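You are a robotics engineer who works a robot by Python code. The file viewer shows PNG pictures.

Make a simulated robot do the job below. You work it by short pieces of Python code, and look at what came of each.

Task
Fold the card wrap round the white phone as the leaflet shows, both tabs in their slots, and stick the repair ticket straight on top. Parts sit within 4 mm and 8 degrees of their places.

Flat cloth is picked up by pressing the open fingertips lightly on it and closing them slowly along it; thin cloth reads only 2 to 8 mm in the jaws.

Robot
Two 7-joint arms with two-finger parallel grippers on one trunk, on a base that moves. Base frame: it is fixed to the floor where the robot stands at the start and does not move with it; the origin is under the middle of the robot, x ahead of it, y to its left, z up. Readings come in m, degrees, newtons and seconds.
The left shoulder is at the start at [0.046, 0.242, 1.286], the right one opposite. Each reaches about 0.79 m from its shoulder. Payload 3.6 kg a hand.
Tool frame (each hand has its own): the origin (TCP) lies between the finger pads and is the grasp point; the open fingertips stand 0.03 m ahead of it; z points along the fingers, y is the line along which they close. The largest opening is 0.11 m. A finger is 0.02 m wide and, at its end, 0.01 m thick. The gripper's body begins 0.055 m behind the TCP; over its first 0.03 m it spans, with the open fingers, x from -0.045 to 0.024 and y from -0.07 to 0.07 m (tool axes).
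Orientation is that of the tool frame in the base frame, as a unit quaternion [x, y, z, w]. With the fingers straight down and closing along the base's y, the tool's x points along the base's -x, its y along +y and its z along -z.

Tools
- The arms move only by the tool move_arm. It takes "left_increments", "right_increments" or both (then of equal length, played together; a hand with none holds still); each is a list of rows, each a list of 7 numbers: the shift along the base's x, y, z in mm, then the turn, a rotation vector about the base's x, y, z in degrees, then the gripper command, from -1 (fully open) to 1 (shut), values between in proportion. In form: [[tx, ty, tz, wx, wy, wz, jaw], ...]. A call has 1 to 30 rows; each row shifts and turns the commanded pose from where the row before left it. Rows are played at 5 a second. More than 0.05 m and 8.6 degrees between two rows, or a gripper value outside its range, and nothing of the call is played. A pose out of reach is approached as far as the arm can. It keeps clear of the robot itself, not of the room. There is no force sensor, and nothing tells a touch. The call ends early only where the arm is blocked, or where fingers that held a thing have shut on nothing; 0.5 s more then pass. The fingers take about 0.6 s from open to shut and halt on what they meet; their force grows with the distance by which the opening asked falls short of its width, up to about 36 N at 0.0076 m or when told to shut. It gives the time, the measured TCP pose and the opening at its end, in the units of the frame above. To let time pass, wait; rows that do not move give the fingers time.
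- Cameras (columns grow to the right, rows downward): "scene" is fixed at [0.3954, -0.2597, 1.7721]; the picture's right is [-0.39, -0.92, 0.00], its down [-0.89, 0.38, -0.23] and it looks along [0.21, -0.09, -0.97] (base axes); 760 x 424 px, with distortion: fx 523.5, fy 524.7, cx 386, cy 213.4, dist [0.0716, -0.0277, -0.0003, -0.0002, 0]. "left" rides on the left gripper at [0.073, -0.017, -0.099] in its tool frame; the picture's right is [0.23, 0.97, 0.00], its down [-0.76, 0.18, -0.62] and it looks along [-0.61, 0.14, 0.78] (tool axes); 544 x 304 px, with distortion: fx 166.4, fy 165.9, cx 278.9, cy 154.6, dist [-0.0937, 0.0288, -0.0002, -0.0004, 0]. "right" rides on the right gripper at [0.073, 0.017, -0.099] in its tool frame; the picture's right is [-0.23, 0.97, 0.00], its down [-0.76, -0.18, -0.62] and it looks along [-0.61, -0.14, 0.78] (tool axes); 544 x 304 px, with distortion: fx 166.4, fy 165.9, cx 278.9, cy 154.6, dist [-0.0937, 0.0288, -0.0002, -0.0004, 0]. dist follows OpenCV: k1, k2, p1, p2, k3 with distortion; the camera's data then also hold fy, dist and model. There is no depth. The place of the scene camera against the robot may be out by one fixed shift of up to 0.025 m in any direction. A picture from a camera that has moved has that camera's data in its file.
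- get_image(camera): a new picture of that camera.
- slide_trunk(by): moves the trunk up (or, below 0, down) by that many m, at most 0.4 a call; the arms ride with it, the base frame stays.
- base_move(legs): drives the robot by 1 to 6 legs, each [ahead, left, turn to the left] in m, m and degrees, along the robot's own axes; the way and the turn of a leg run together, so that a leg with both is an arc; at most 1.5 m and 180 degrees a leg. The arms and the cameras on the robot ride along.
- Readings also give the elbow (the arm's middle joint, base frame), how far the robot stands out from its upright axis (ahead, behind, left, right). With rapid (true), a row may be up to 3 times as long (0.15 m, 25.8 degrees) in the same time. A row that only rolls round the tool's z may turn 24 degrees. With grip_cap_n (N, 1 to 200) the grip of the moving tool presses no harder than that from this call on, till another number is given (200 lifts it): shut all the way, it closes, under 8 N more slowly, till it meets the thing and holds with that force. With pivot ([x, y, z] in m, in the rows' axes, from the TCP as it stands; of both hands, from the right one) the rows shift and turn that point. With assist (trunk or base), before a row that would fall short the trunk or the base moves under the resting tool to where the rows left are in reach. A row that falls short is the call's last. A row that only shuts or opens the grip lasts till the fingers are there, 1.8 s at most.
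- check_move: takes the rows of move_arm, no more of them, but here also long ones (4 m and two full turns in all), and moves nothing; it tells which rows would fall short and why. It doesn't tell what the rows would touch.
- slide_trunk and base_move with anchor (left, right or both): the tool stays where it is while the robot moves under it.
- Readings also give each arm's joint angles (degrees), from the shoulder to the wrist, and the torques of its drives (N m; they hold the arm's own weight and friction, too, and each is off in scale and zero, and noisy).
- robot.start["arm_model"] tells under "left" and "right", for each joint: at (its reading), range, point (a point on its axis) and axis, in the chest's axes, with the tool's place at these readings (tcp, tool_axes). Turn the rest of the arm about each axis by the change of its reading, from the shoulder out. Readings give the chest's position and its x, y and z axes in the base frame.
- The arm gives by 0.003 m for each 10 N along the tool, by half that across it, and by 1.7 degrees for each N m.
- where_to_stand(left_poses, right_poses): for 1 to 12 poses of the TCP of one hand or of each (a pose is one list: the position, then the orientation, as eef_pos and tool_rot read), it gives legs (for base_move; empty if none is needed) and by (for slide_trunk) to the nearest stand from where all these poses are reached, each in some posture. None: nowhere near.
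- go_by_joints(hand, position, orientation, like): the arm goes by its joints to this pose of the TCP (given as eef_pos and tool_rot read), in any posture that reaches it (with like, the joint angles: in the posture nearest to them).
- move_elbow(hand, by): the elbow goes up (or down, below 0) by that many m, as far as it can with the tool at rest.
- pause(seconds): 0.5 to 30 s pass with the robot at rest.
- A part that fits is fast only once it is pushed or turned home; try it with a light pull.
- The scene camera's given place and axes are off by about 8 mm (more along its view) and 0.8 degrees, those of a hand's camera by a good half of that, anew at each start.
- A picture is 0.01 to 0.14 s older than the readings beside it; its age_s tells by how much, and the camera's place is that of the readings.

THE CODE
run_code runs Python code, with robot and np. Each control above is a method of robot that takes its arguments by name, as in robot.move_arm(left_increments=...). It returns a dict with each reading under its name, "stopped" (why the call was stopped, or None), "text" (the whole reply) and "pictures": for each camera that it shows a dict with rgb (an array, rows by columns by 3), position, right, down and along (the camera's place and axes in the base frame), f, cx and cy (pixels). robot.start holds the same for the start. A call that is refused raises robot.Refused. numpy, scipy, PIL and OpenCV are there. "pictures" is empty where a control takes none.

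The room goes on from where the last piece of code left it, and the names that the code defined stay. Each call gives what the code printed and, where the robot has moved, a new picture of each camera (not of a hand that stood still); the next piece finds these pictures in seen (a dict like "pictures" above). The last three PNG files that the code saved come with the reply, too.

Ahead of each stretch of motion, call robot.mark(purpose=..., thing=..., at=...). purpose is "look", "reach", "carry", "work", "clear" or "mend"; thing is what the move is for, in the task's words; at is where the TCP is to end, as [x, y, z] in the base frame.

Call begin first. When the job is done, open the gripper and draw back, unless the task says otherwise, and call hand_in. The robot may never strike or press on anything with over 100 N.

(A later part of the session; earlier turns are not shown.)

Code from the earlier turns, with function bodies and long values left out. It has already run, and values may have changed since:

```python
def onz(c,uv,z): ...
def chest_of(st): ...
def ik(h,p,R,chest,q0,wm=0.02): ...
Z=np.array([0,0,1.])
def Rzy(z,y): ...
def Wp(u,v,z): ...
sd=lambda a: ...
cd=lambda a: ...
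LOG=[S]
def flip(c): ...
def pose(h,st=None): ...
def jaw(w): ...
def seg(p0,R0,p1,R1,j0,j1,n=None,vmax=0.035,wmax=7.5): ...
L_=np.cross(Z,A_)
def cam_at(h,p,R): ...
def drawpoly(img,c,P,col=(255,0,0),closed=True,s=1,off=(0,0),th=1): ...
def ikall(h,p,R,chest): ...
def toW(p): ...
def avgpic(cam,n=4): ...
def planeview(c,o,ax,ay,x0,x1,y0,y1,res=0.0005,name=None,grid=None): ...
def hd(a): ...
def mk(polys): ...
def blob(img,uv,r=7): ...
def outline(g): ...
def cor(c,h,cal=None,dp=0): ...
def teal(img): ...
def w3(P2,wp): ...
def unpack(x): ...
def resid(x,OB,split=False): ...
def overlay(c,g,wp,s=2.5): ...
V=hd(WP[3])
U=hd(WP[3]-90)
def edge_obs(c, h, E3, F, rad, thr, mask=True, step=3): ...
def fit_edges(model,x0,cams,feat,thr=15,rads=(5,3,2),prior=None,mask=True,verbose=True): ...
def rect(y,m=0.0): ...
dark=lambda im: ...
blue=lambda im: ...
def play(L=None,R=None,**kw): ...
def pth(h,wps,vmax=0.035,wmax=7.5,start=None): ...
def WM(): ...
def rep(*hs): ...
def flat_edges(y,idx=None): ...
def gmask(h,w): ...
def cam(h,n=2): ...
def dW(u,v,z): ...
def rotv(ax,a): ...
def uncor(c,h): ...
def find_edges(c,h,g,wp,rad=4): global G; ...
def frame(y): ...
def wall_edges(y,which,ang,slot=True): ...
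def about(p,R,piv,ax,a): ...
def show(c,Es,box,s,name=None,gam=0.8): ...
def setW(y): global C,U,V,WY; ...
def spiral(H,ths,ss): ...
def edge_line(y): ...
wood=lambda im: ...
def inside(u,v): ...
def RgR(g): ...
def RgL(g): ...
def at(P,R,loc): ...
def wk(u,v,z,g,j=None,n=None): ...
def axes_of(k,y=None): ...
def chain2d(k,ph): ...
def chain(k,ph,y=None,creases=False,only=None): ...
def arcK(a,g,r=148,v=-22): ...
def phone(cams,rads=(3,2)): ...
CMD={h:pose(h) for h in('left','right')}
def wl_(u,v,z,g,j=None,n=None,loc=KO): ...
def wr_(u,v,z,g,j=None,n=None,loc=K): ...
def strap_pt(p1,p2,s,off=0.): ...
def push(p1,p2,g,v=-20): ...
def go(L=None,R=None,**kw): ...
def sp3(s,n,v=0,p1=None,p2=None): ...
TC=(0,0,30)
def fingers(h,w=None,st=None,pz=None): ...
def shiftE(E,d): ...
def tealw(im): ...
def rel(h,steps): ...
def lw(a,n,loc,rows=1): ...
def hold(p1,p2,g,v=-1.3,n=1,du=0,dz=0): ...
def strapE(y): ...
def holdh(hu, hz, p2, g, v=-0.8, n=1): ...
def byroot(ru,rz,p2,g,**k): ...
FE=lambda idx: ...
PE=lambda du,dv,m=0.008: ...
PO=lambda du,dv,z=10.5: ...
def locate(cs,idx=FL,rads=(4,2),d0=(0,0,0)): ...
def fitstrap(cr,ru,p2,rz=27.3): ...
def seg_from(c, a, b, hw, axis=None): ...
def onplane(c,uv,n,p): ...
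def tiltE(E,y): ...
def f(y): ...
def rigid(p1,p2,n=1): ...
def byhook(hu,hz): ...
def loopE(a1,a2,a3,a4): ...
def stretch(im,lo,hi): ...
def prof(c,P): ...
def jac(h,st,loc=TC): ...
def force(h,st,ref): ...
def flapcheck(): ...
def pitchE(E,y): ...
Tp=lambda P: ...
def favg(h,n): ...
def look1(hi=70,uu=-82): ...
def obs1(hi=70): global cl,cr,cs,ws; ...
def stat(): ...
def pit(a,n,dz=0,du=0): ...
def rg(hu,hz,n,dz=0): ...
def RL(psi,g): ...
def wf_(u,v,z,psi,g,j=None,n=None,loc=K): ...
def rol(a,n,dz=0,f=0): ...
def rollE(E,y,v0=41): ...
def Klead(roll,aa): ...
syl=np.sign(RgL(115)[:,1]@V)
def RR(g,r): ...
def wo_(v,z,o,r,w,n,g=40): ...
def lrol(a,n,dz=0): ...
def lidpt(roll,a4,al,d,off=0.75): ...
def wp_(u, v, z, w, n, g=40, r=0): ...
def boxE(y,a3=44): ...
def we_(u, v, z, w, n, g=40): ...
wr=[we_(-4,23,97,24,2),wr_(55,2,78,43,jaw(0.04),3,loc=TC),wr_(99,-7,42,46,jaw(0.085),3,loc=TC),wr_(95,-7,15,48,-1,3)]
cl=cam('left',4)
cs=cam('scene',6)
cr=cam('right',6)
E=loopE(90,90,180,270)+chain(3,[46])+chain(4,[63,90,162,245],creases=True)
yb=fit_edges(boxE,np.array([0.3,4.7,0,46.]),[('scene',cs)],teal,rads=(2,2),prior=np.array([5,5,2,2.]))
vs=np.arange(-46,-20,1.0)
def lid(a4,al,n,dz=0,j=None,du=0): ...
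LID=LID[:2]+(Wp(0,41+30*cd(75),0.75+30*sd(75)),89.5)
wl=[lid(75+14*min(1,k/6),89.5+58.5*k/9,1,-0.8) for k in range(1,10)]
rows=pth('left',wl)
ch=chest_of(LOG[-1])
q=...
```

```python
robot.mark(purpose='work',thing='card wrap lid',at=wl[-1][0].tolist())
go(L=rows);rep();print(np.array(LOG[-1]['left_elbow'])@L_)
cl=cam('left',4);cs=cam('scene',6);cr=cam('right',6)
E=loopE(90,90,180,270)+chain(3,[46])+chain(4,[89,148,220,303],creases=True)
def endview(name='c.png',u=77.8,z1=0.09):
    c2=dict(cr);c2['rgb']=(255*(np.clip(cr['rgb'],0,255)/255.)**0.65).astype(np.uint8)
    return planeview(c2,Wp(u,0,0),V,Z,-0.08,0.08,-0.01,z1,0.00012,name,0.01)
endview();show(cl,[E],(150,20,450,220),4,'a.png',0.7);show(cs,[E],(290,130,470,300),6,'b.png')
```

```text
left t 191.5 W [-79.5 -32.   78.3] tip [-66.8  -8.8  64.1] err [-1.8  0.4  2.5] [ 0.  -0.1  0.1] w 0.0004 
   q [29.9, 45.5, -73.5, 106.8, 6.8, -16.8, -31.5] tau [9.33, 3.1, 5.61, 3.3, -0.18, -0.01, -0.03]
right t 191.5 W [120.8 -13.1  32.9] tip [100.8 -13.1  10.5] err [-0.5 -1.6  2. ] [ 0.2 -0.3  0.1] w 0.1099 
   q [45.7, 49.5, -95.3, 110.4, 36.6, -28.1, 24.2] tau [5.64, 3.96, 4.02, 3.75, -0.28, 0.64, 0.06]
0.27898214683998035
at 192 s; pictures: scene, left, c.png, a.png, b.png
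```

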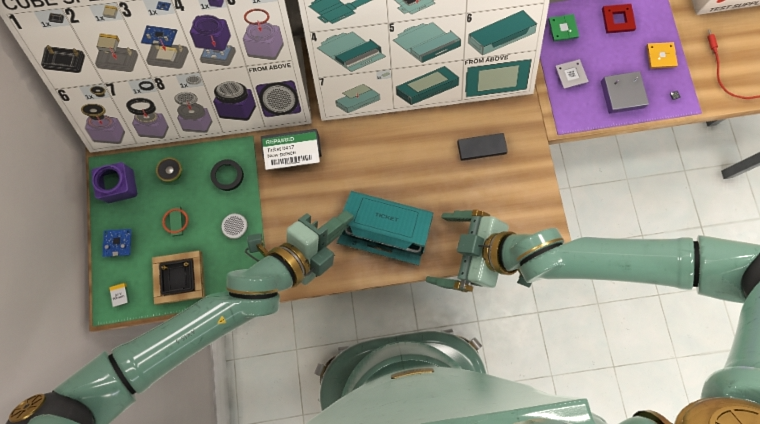

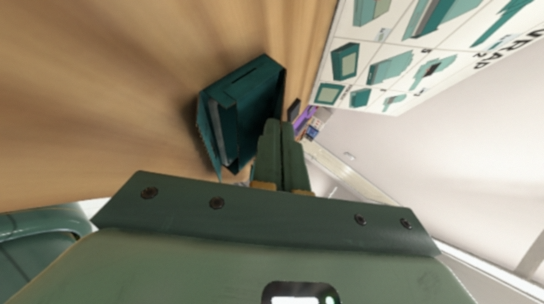

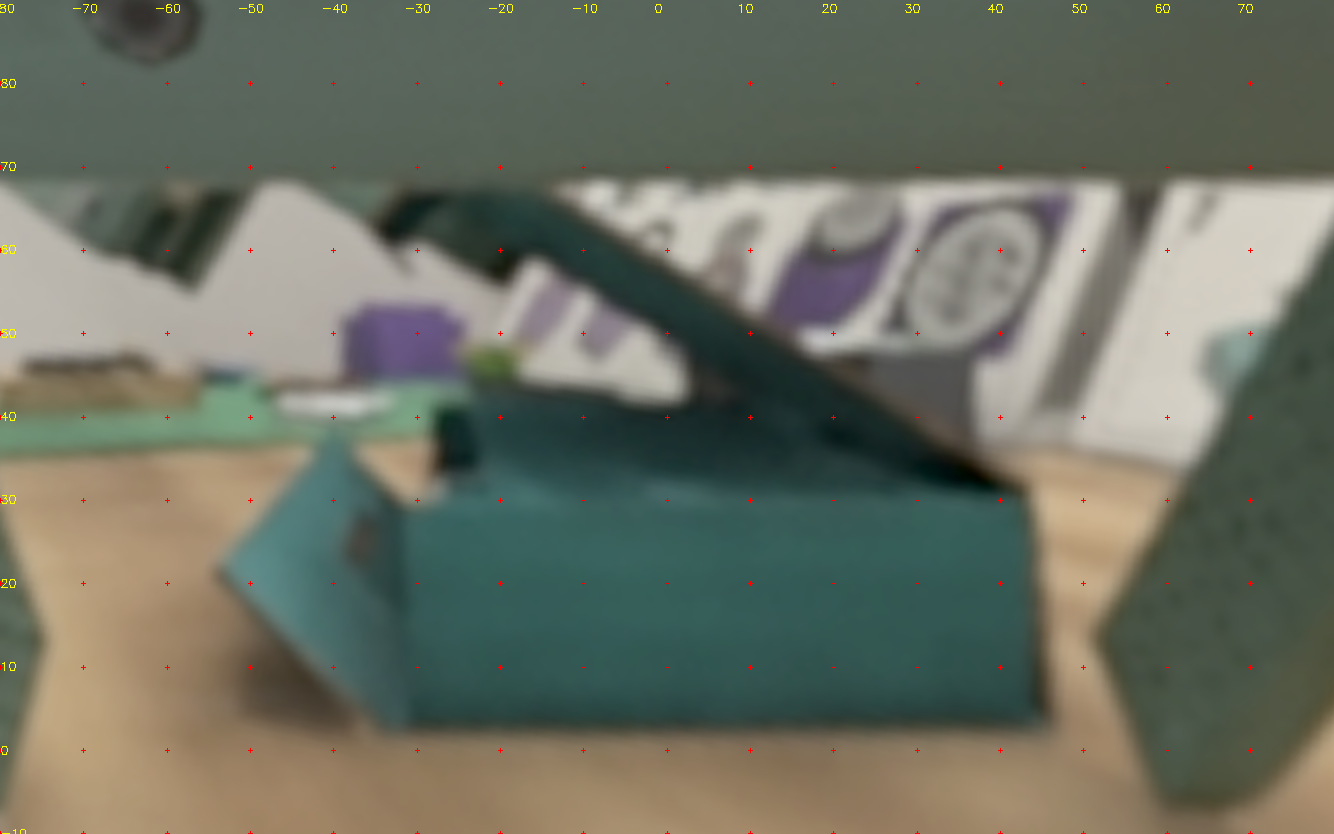

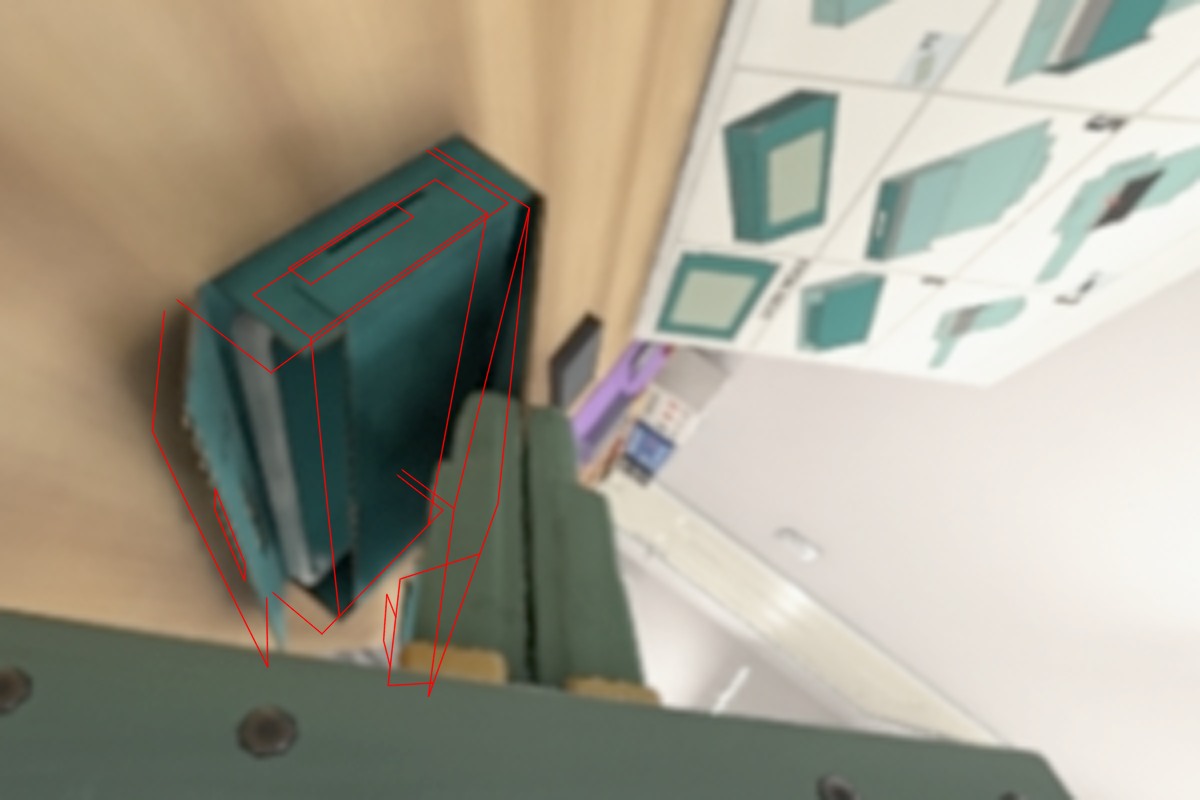

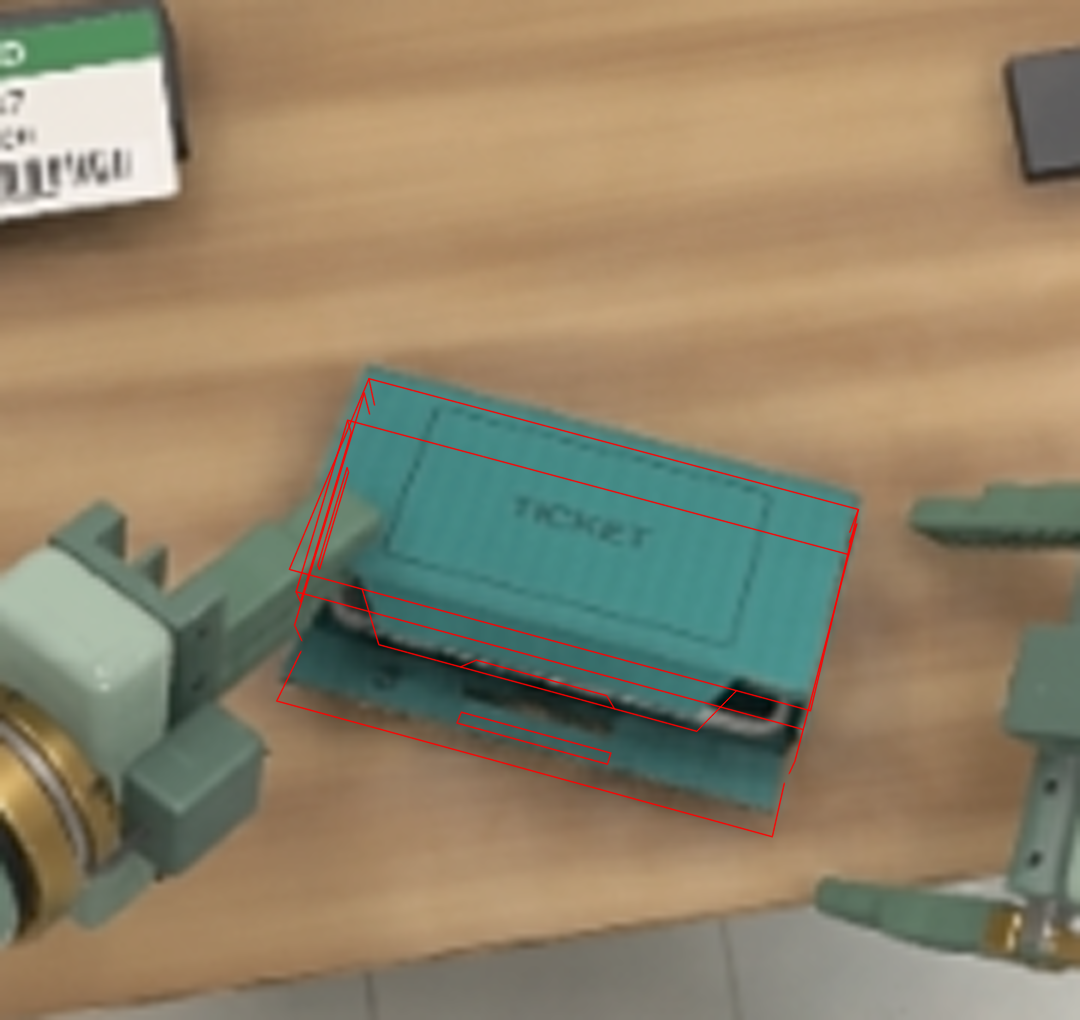

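```python
setW(np.r_[Wp(-0.5,6.2,0)[:2],WY[2]])
wr=[wr_(84,-9,14.5,48,-1,2),wr_(66,-9,14.5,48,-1,3),wr_(66,-6,18,48,jaw(0.101),2),wr_(66,-3,20,48,jaw(0.093),2),wr_(66.5,0.8,14.8,48,jaw(0.083),4)]
robot.mark(purpose='work',thing='card wrap wall 3',at=wr[-1][0].tolist())
REFT=LOG[-1]
go(R=pth('right',wr));rep();stat()
cl=cam('left',4);cs=cam('scene',6);cr=cam('right',6)
E=loopE(90,90,180,270)+chain(3,[90])+chain(4,[94,148,220,303],creases=True)
endview();show(cl,[E],(150,20,450,220),4,'a.png',0.7);show(cs,[E],(290,130,470,300),6,'b.png')
```

```text
left t 194.5 W [-79.1 -38.1  78.3] tip [-66.4 -15.   64. ] err [-1.9  0.4  2.5] [-0.2  0.  -0.1] w 0.0004 
   q [30.3, 45.5, -74.0, 106.6, 7.1, -16.6, -31.6] tau [8.03, 3.32, 6.53, 3.54, -0.38, -0.19, 0.01]
right t 194.5 W [91.7 -0.6 33.5] tip [71.7 -0.7 11.1] err [-1.9 -1.4  2.8] [ 0.1 -0.2  0.3] w 0.083 
   q [50.7, 44.7, -98.0, 105.4, 40.6, -27.1, 23.8] tau [7.05, 2.86, 3.85, 3.02, -0.2, 0.51, 0.0]
194.5 K [-57.7 -18.4  66.1] errL [-1.9  0.4  2.5] FL [-1.6 -1.   1.5] R [91.7 -0.6 33.5] FR [-3.   1.  -3.4]
at 194 s; pictures: scene, right, c.png, a.png, b.png
```

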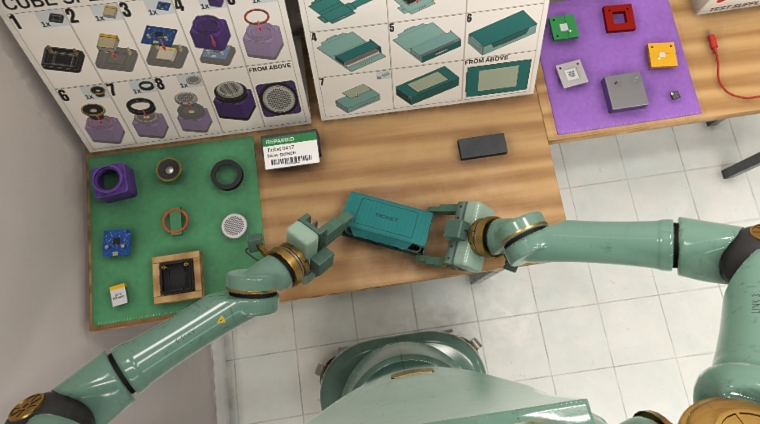

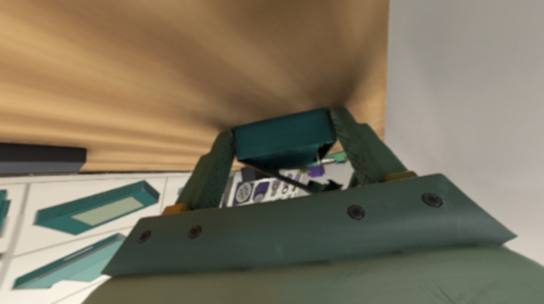

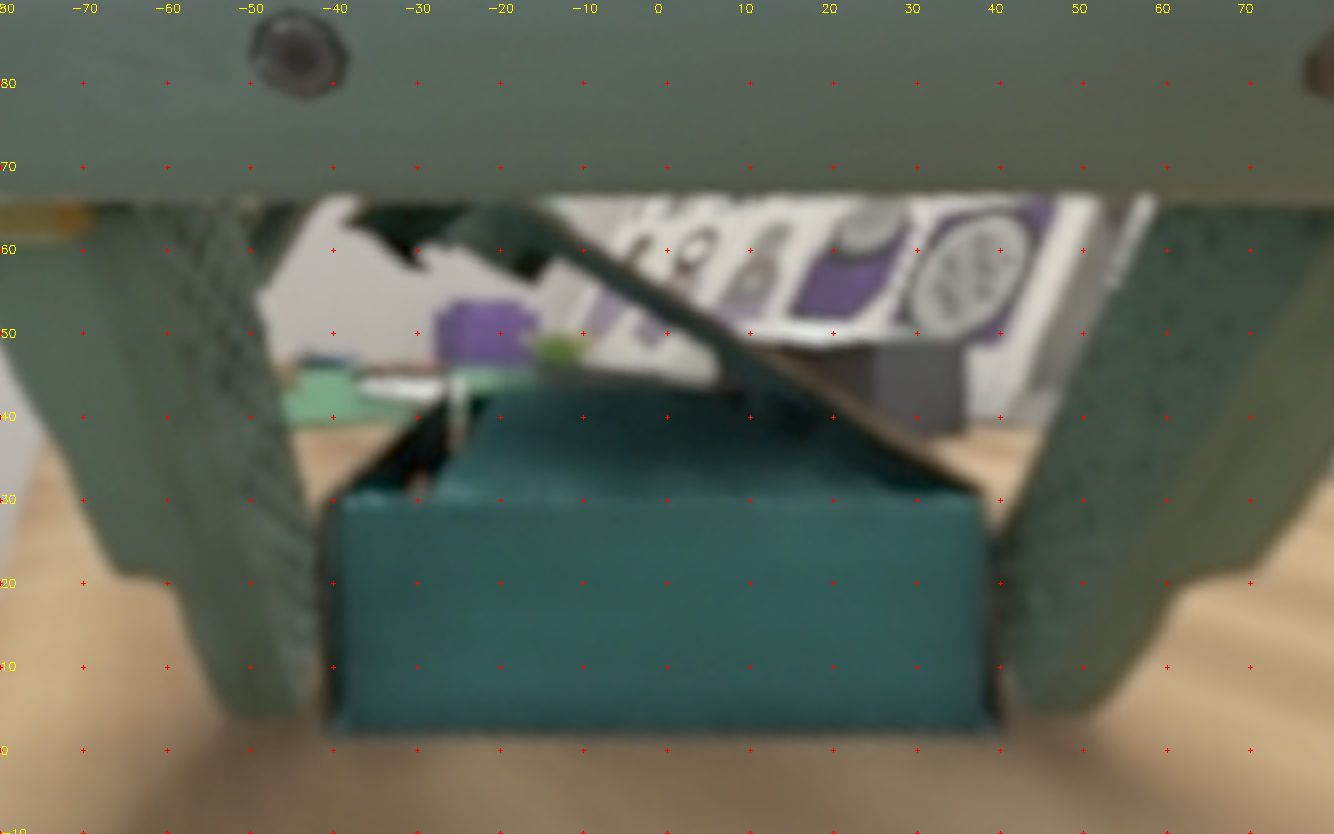

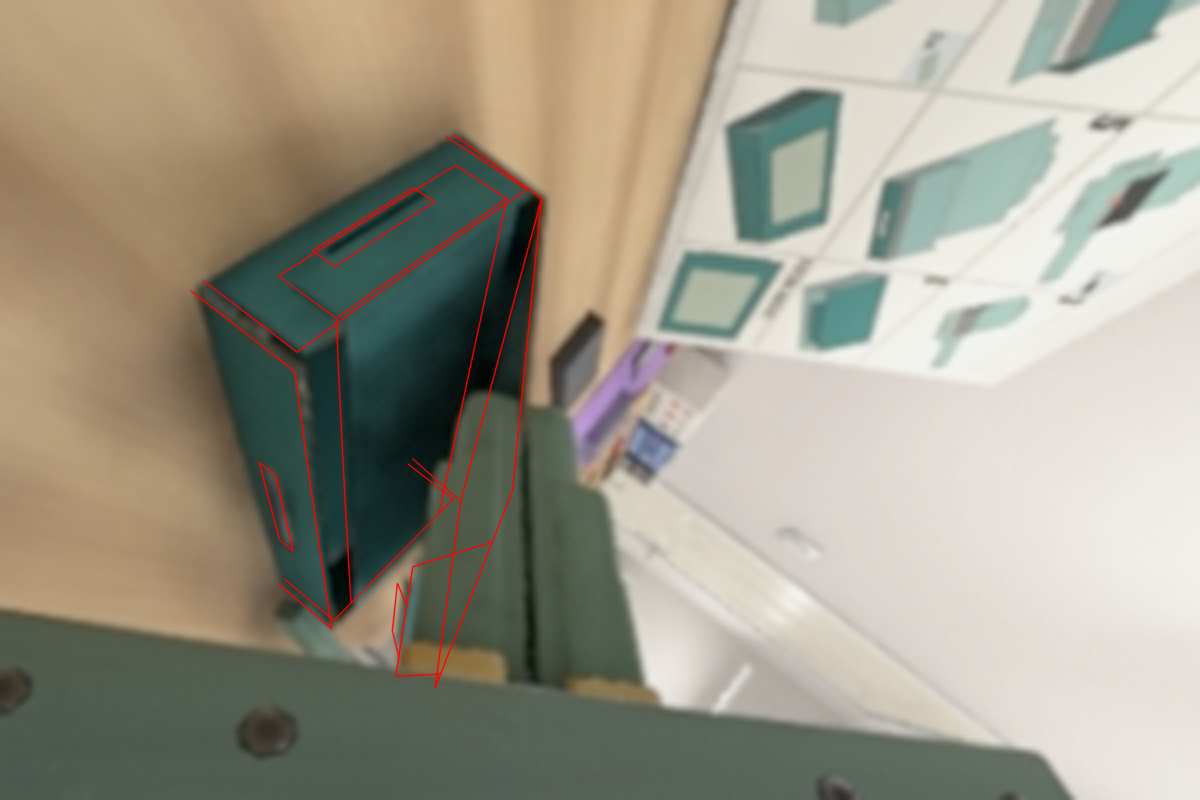

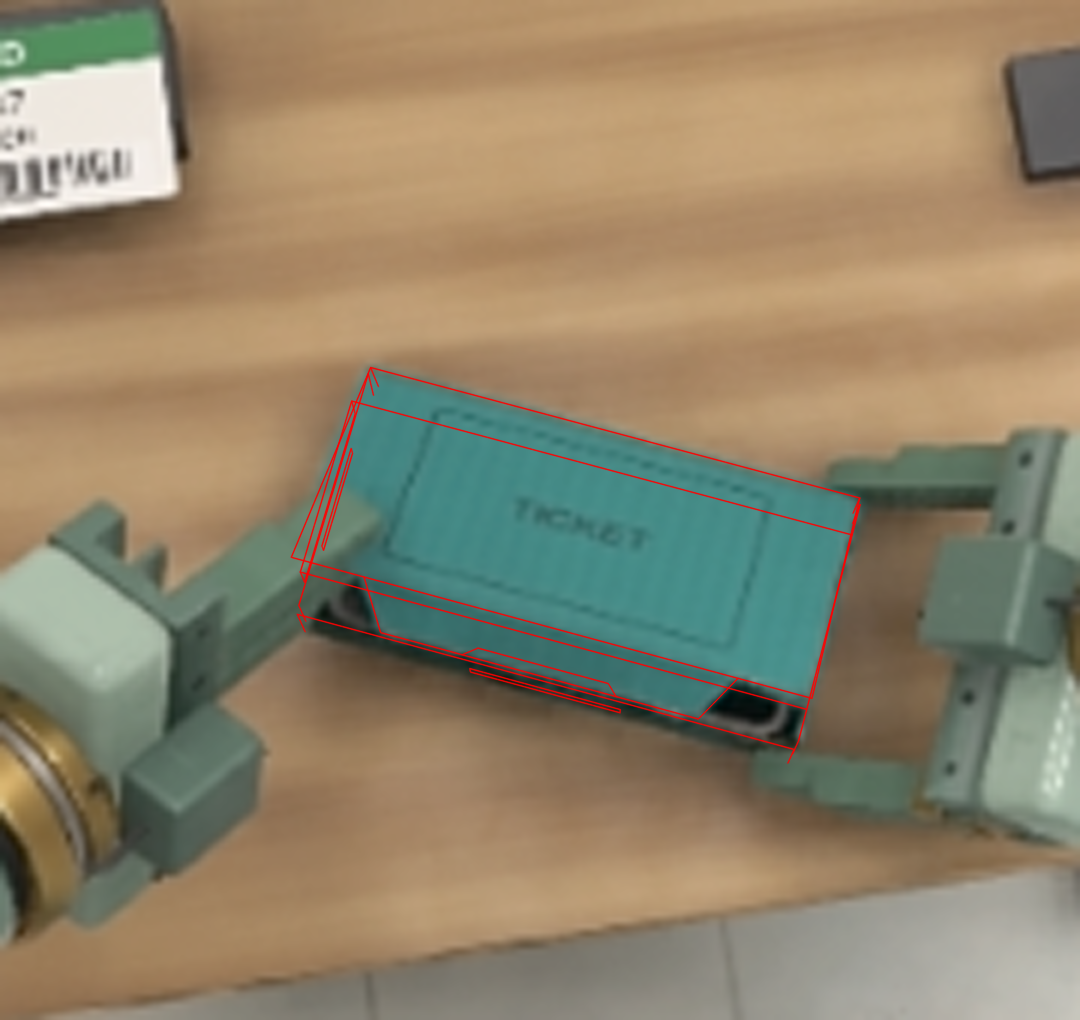

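```python
p,R=CMD['left'];c0=toW(p+R@np.array([9.5,syl*0.75,30])/1000);root=np.array([41+30*cd(94.5),30.6]);dd=np.linalg.norm(c0[1:]+[0,1.5]-root);print(c0,dd)
def lp(u,a4,al,r,w,n,dz=0):
    k=lidpt(0,a4,al,dd);Rr=rotv(U,r)@RgL(115)
    return (at(Wp(u,k[0],k[1]-1.5+dz),Rr,(9.5,syl*w/2,30)),Rr,jaw(w/1000),n)
print(toW(lp(c0[0],94.5,148,58.5,1.5,1)[0]),toW(p))
wl=[lp(c0[0]+2,94,148,52,18,2),lp(-64,92,148,35,33,3),lp(-58,91,151,16,46,3),lp(-58,90,160,15,50,2),lp(-58,90,170,15,50,2),lp(-58,90,177,15,50,3)]
robot.mark(purpose='work',thing='card wrap lid',at=wl[-1][0].tolist())
go(L=pth('left',wl));rep()
cl=cam('left',6);cs=cam('scene',6);cr=cam('right',6)
E=loopE(90,90,180,270)+chain(3,[90])+chain(4,[91,177,249,332],creases=True)
endview(z1=0.06);show(cl,[E],(170,20,400,190),6,'a.png',0.6);show(cs,[E],(290,130,470,300),6,'b.png')
```

```text
[-73.1114 -11.5413  60.1818] 59.0327749488031
[-77.18   -38.0167  76.7408] [-77.1806 -38.5374  75.8492]
left t 197.9 W [-63.  -48.7  59.3] tip [-50.2 -41.7  33.1] err [-0.9  1.5  2.5] [-0.1 -0.2  0.1] w 0.0503 
   q [69.7, 35.7, -108.4, 101.1, 80.5, -41.2, -37.1] tau [12.46, 0.47, 6.6, 0.9, -0.04, -0.1, 0.03]
right t 197.9 W [93.1  0.2 32. ] tip [73.1  0.2  9.6] err [-0.6 -0.6  1.3] [ 0.2 -0.2  0.2] w 0.083 
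   q [50.6, 44.8, -97.8, 105.6, 40.4, -27.4, 24.0] tau [6.42, 2.77, 3.88, 3.44, -0.18, 0.51, 0.03]
at 198 s; pictures: scene, left, c.png, a.png, b.png
```

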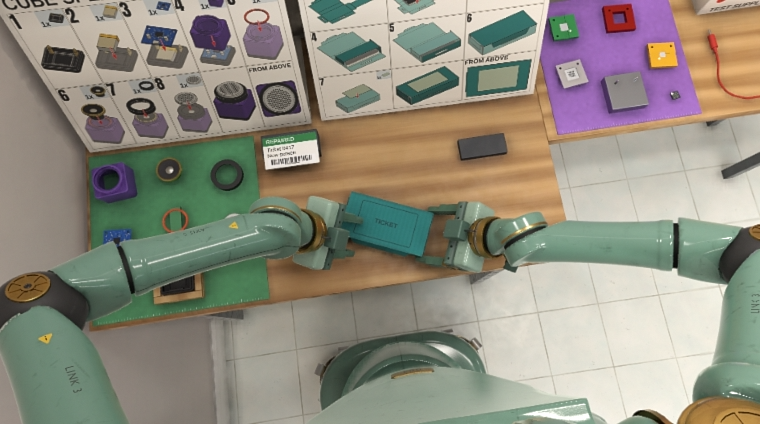

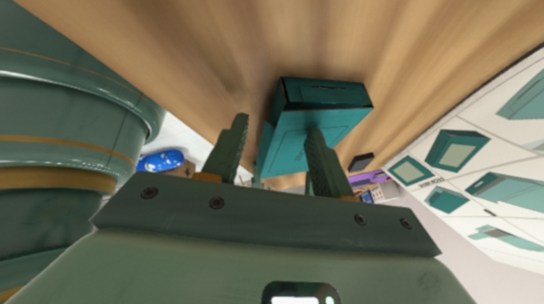

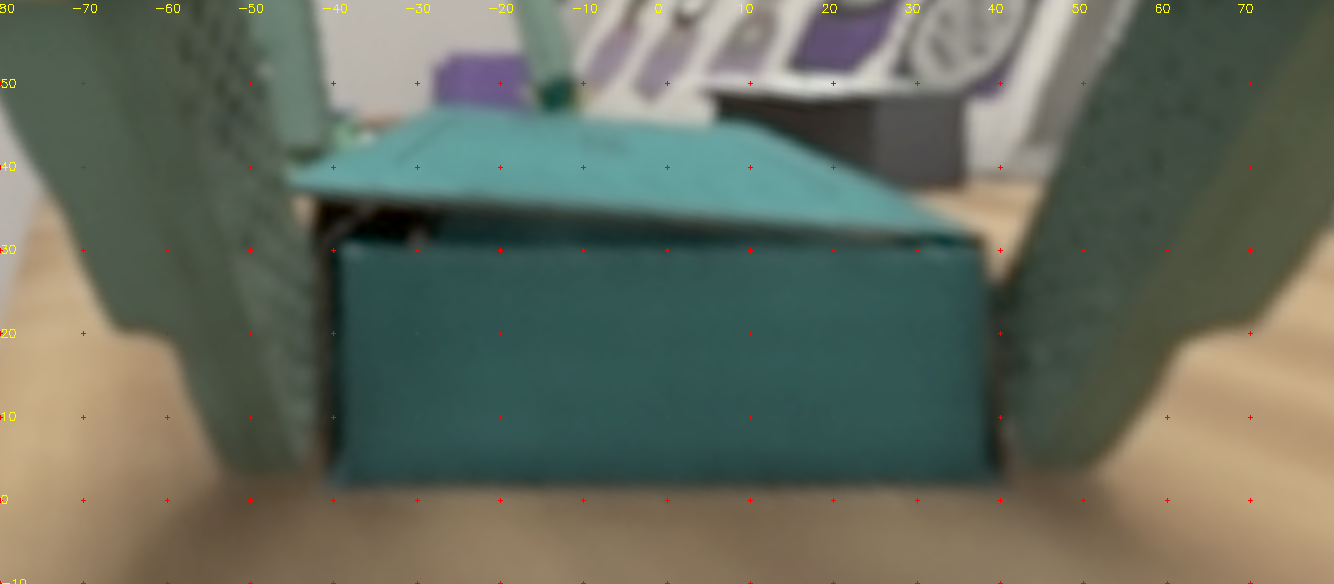

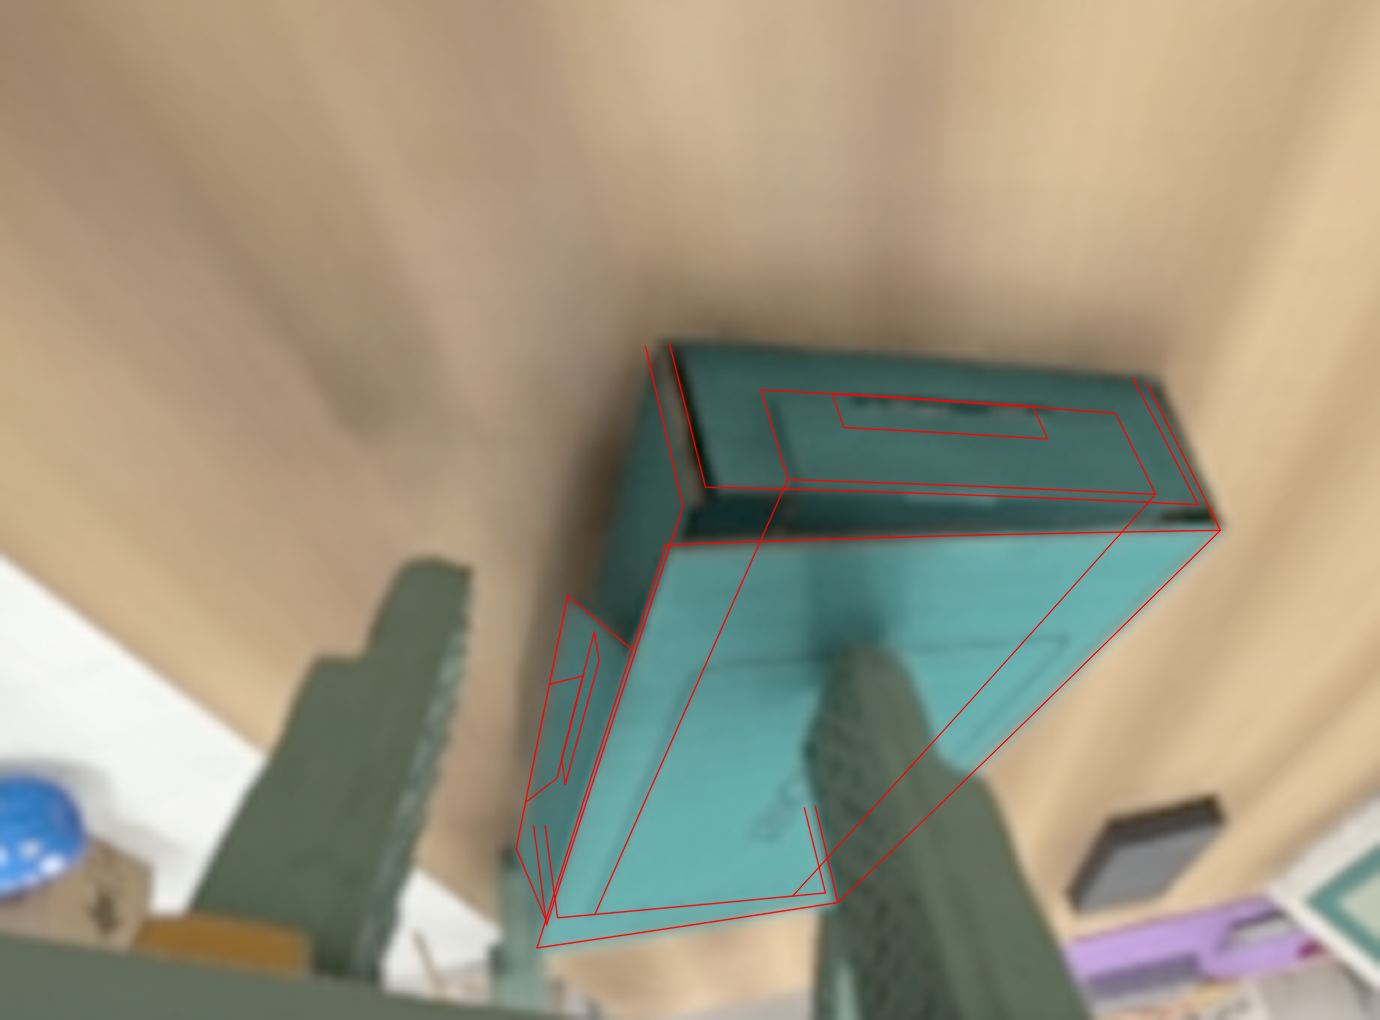

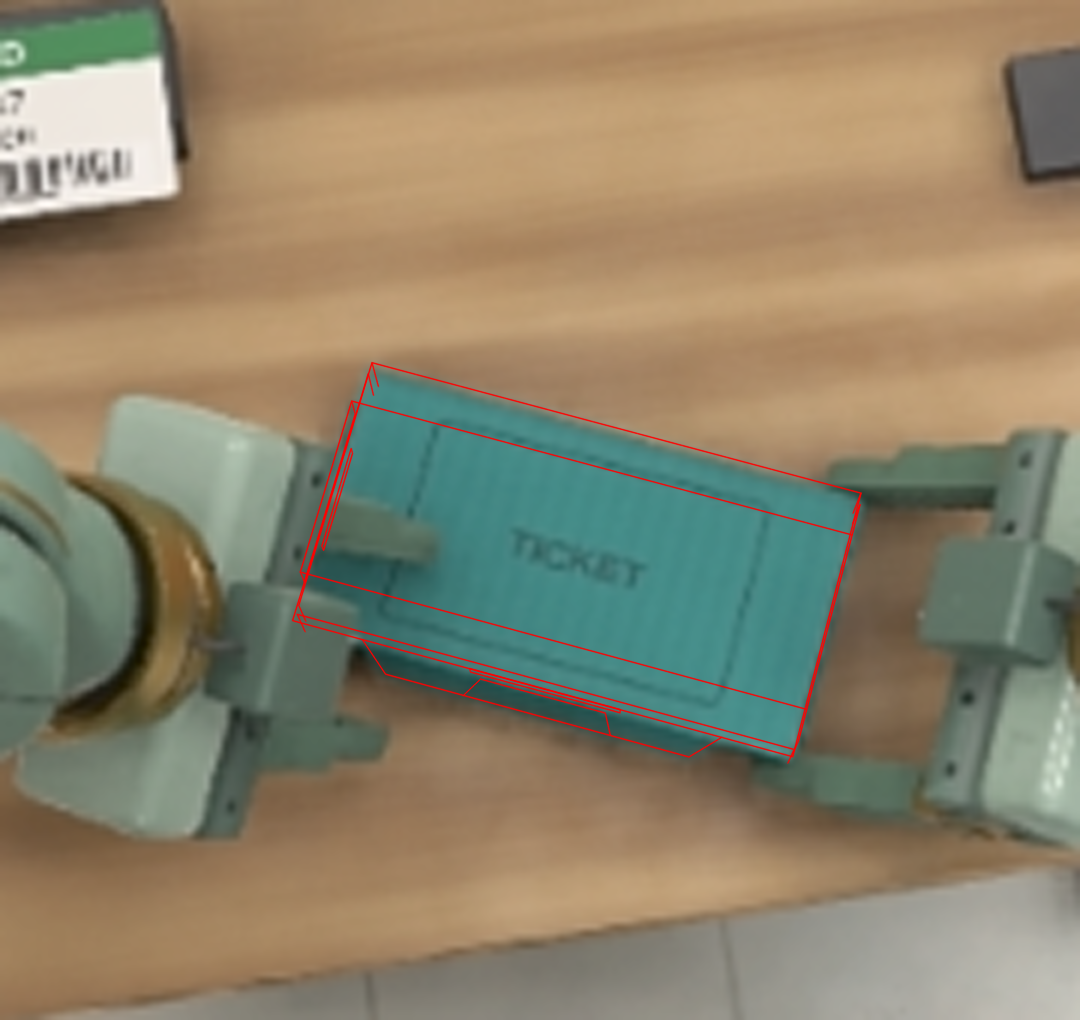

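```python
wr=[(None,None,None,3),wr_(66.5,-4.5,14.8,48,-1,3),wr_(30,-4.5,14.8,48,-1,3)]
robot.mark(purpose='work',thing='card wrap tab',at=wr_(30,-2,14.8,48)[0].tolist())
REFT=LOG[-1]
go(L=rel('left',[(0,0,-5.0,3),(0,0,-1.0,2)]),R=pth('right',wr));rep();stat()
def frontview(name='a.png',hi=110):
    c2=dict(cl);c2['rgb']=stretch(cl['rgb'],0,hi);return show(c2,[],(235,60,320,190),8,name,1.0)
def topview(name='b.png',z=31.5): return planeview(cs,Wp(0,0,z),U,V,-0.095,0.095,-0.065,0.055,0.00013,name,0.01)
cl=favg('left',8);cs=cam('scene',6);cr=cam('right',6)
endview(z1=0.06);frontview();topview()
```

```text
left t 200.2 W [-63.4 -47.8  54.6] tip [-50.5 -40.8  28.4] err [-1.3  2.3  3.8] [ 0.1 -0.3 -0.2] w 0.0504 
   q [69.0, 35.5, -108.3, 100.3, 80.3, -40.3, -38.2] tau [11.97, 2.19, 5.26, -0.13, -0.15, -0.5, 0.14]
right t 200.2 W [55.9 -5.  33.5] tip [35.9 -5.1 11.1] err [-1.2 -0.5  2.8] [ 0.1 -0.2  0.3] w 0.1098 
   q [50.5, 38.8, -96.3, 102.6, 41.3, -31.1, 26.2] tau [6.88, 2.33, 4.54, 3.7, -0.28, 0.57, 0.08]
200.2 K [-41.9 -41.9  32.3] errL [-1.3  2.3  3.8] FL [-1.8 -0.6 -2.3] R [55.9 -5.  33.5] FR [-0.6  0.5  0.8]
at 200 s; pictures: scene, right, left, c.png, a.png, b.png
```

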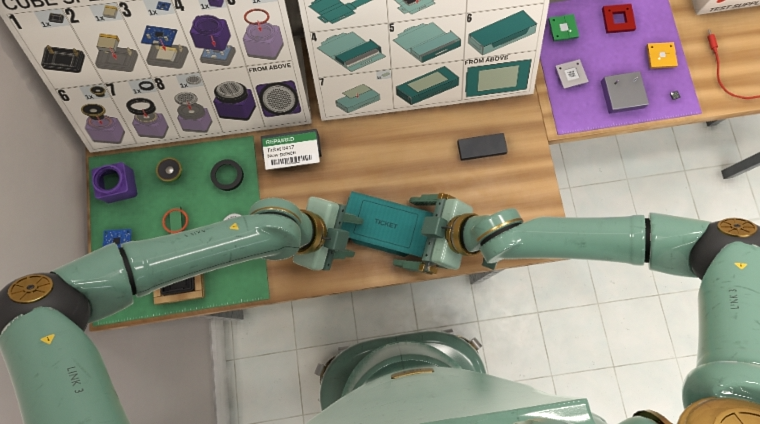

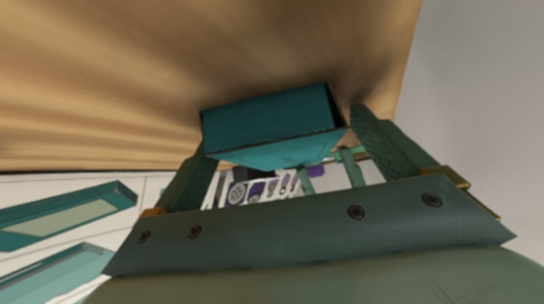

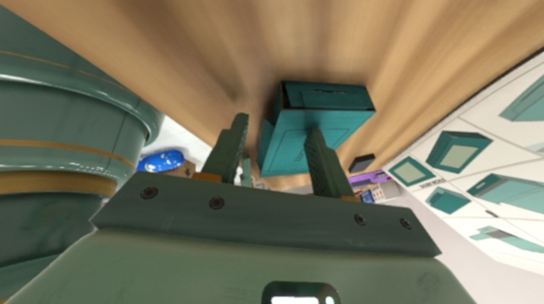

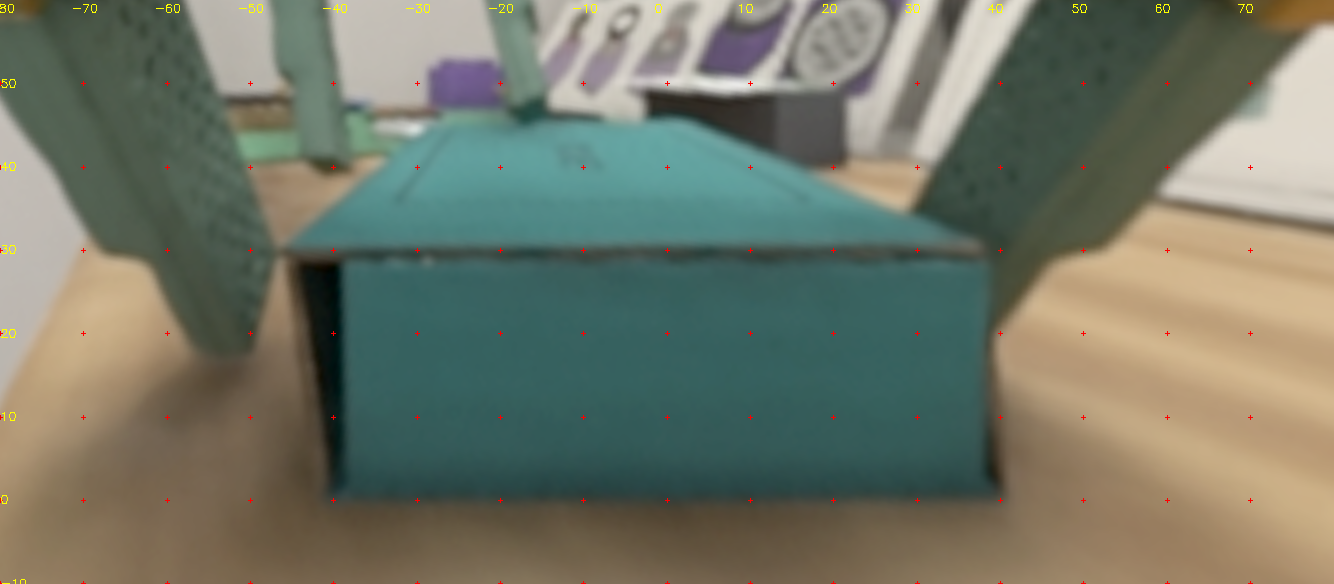

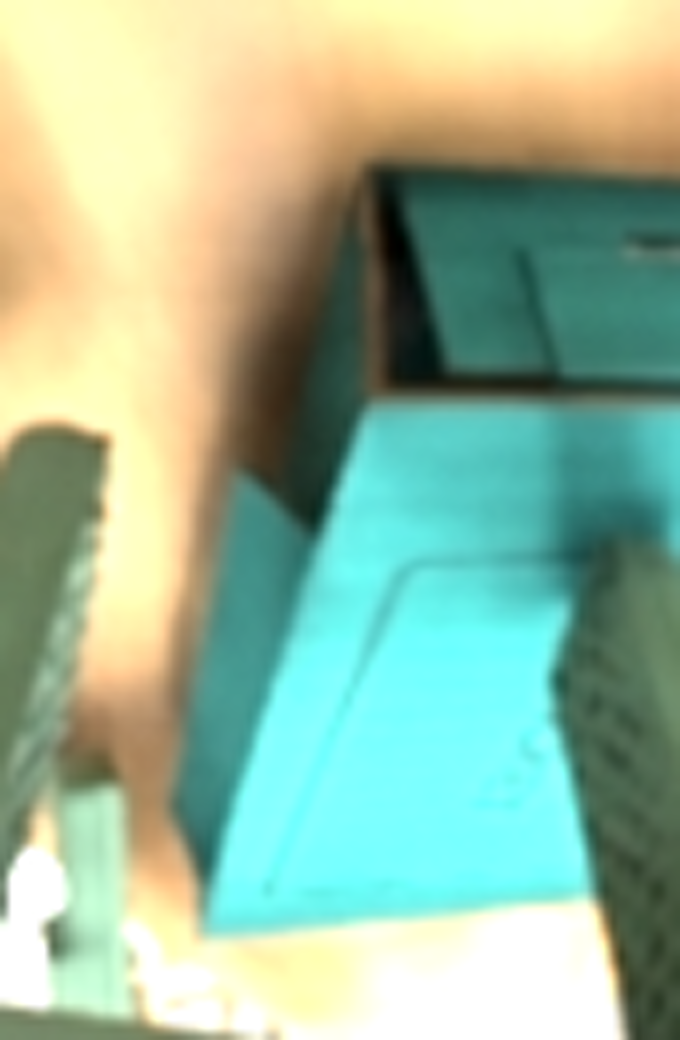

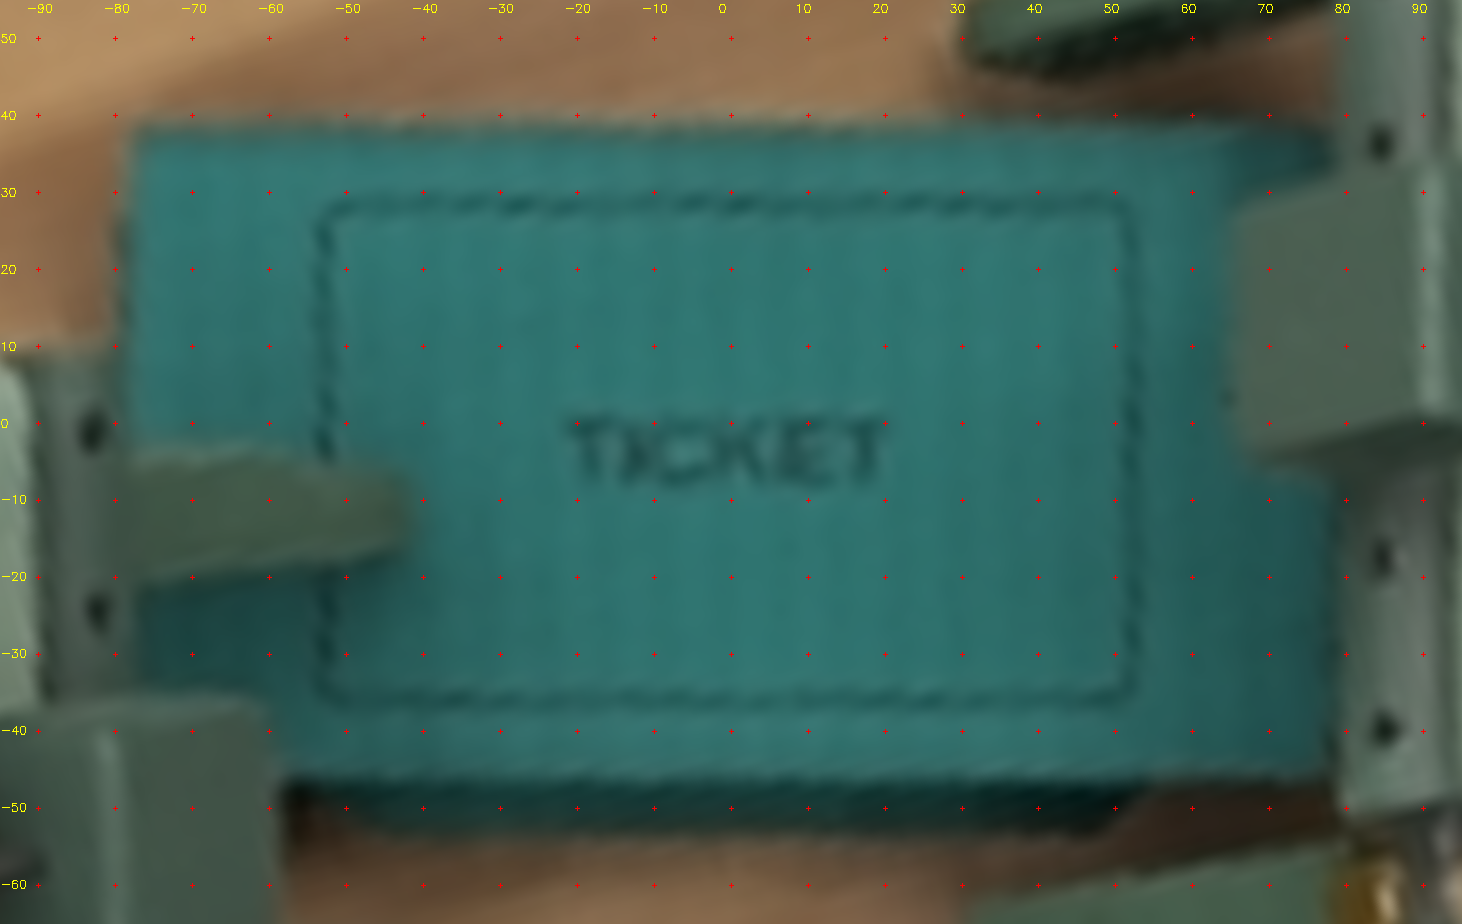

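```python
wr=[wr_(30,-4.3,14.8,48,jaw(0.099),2),wr_(30,-3,14.8,48,jaw(0.090),3)]
go(R=pth('right',wr));rep();stat()
cl=favg('left',8);cs=cam('scene',6);cr=cam('right',6)
endview(z1=0.06);frontview();topview()
```

```text
left t 202.0 W [-63.6 -47.8  54.6] tip [-50.8 -40.6  28.4] err [-1.5  2.4  3.8] [ 0.3 -0.3 -0. ] w 0.0504 
   q [69.0, 35.6, -108.3, 100.3, 80.2, -40.3, -38.2] tau [11.13, 1.68, 5.45, 0.3, -0.12, -0.51, 0.1]
right t 202.0 W [55.  -1.6 32.9] tip [35.  -1.5 10.5] err [-2.1  1.4  2.2] [ 0.3 -0.2  0.2] w 0.0887 
   q [50.5, 38.8, -96.3, 102.4, 41.2, -30.8, 26.0] tau [7.27, 2.11, 3.85, 3.57, -0.15, 0.58, 0.04]
202.0 K [-42.2 -41.7  32.3] errL [-1.5  2.4  3.8] FL [-1.1 -0.9 -2.4] R [55.  -1.6 32.9] FR [-0.9 -0.1 -0.3]
at 202 s; pictures: scene, right, c.png, a.png, b.png
```

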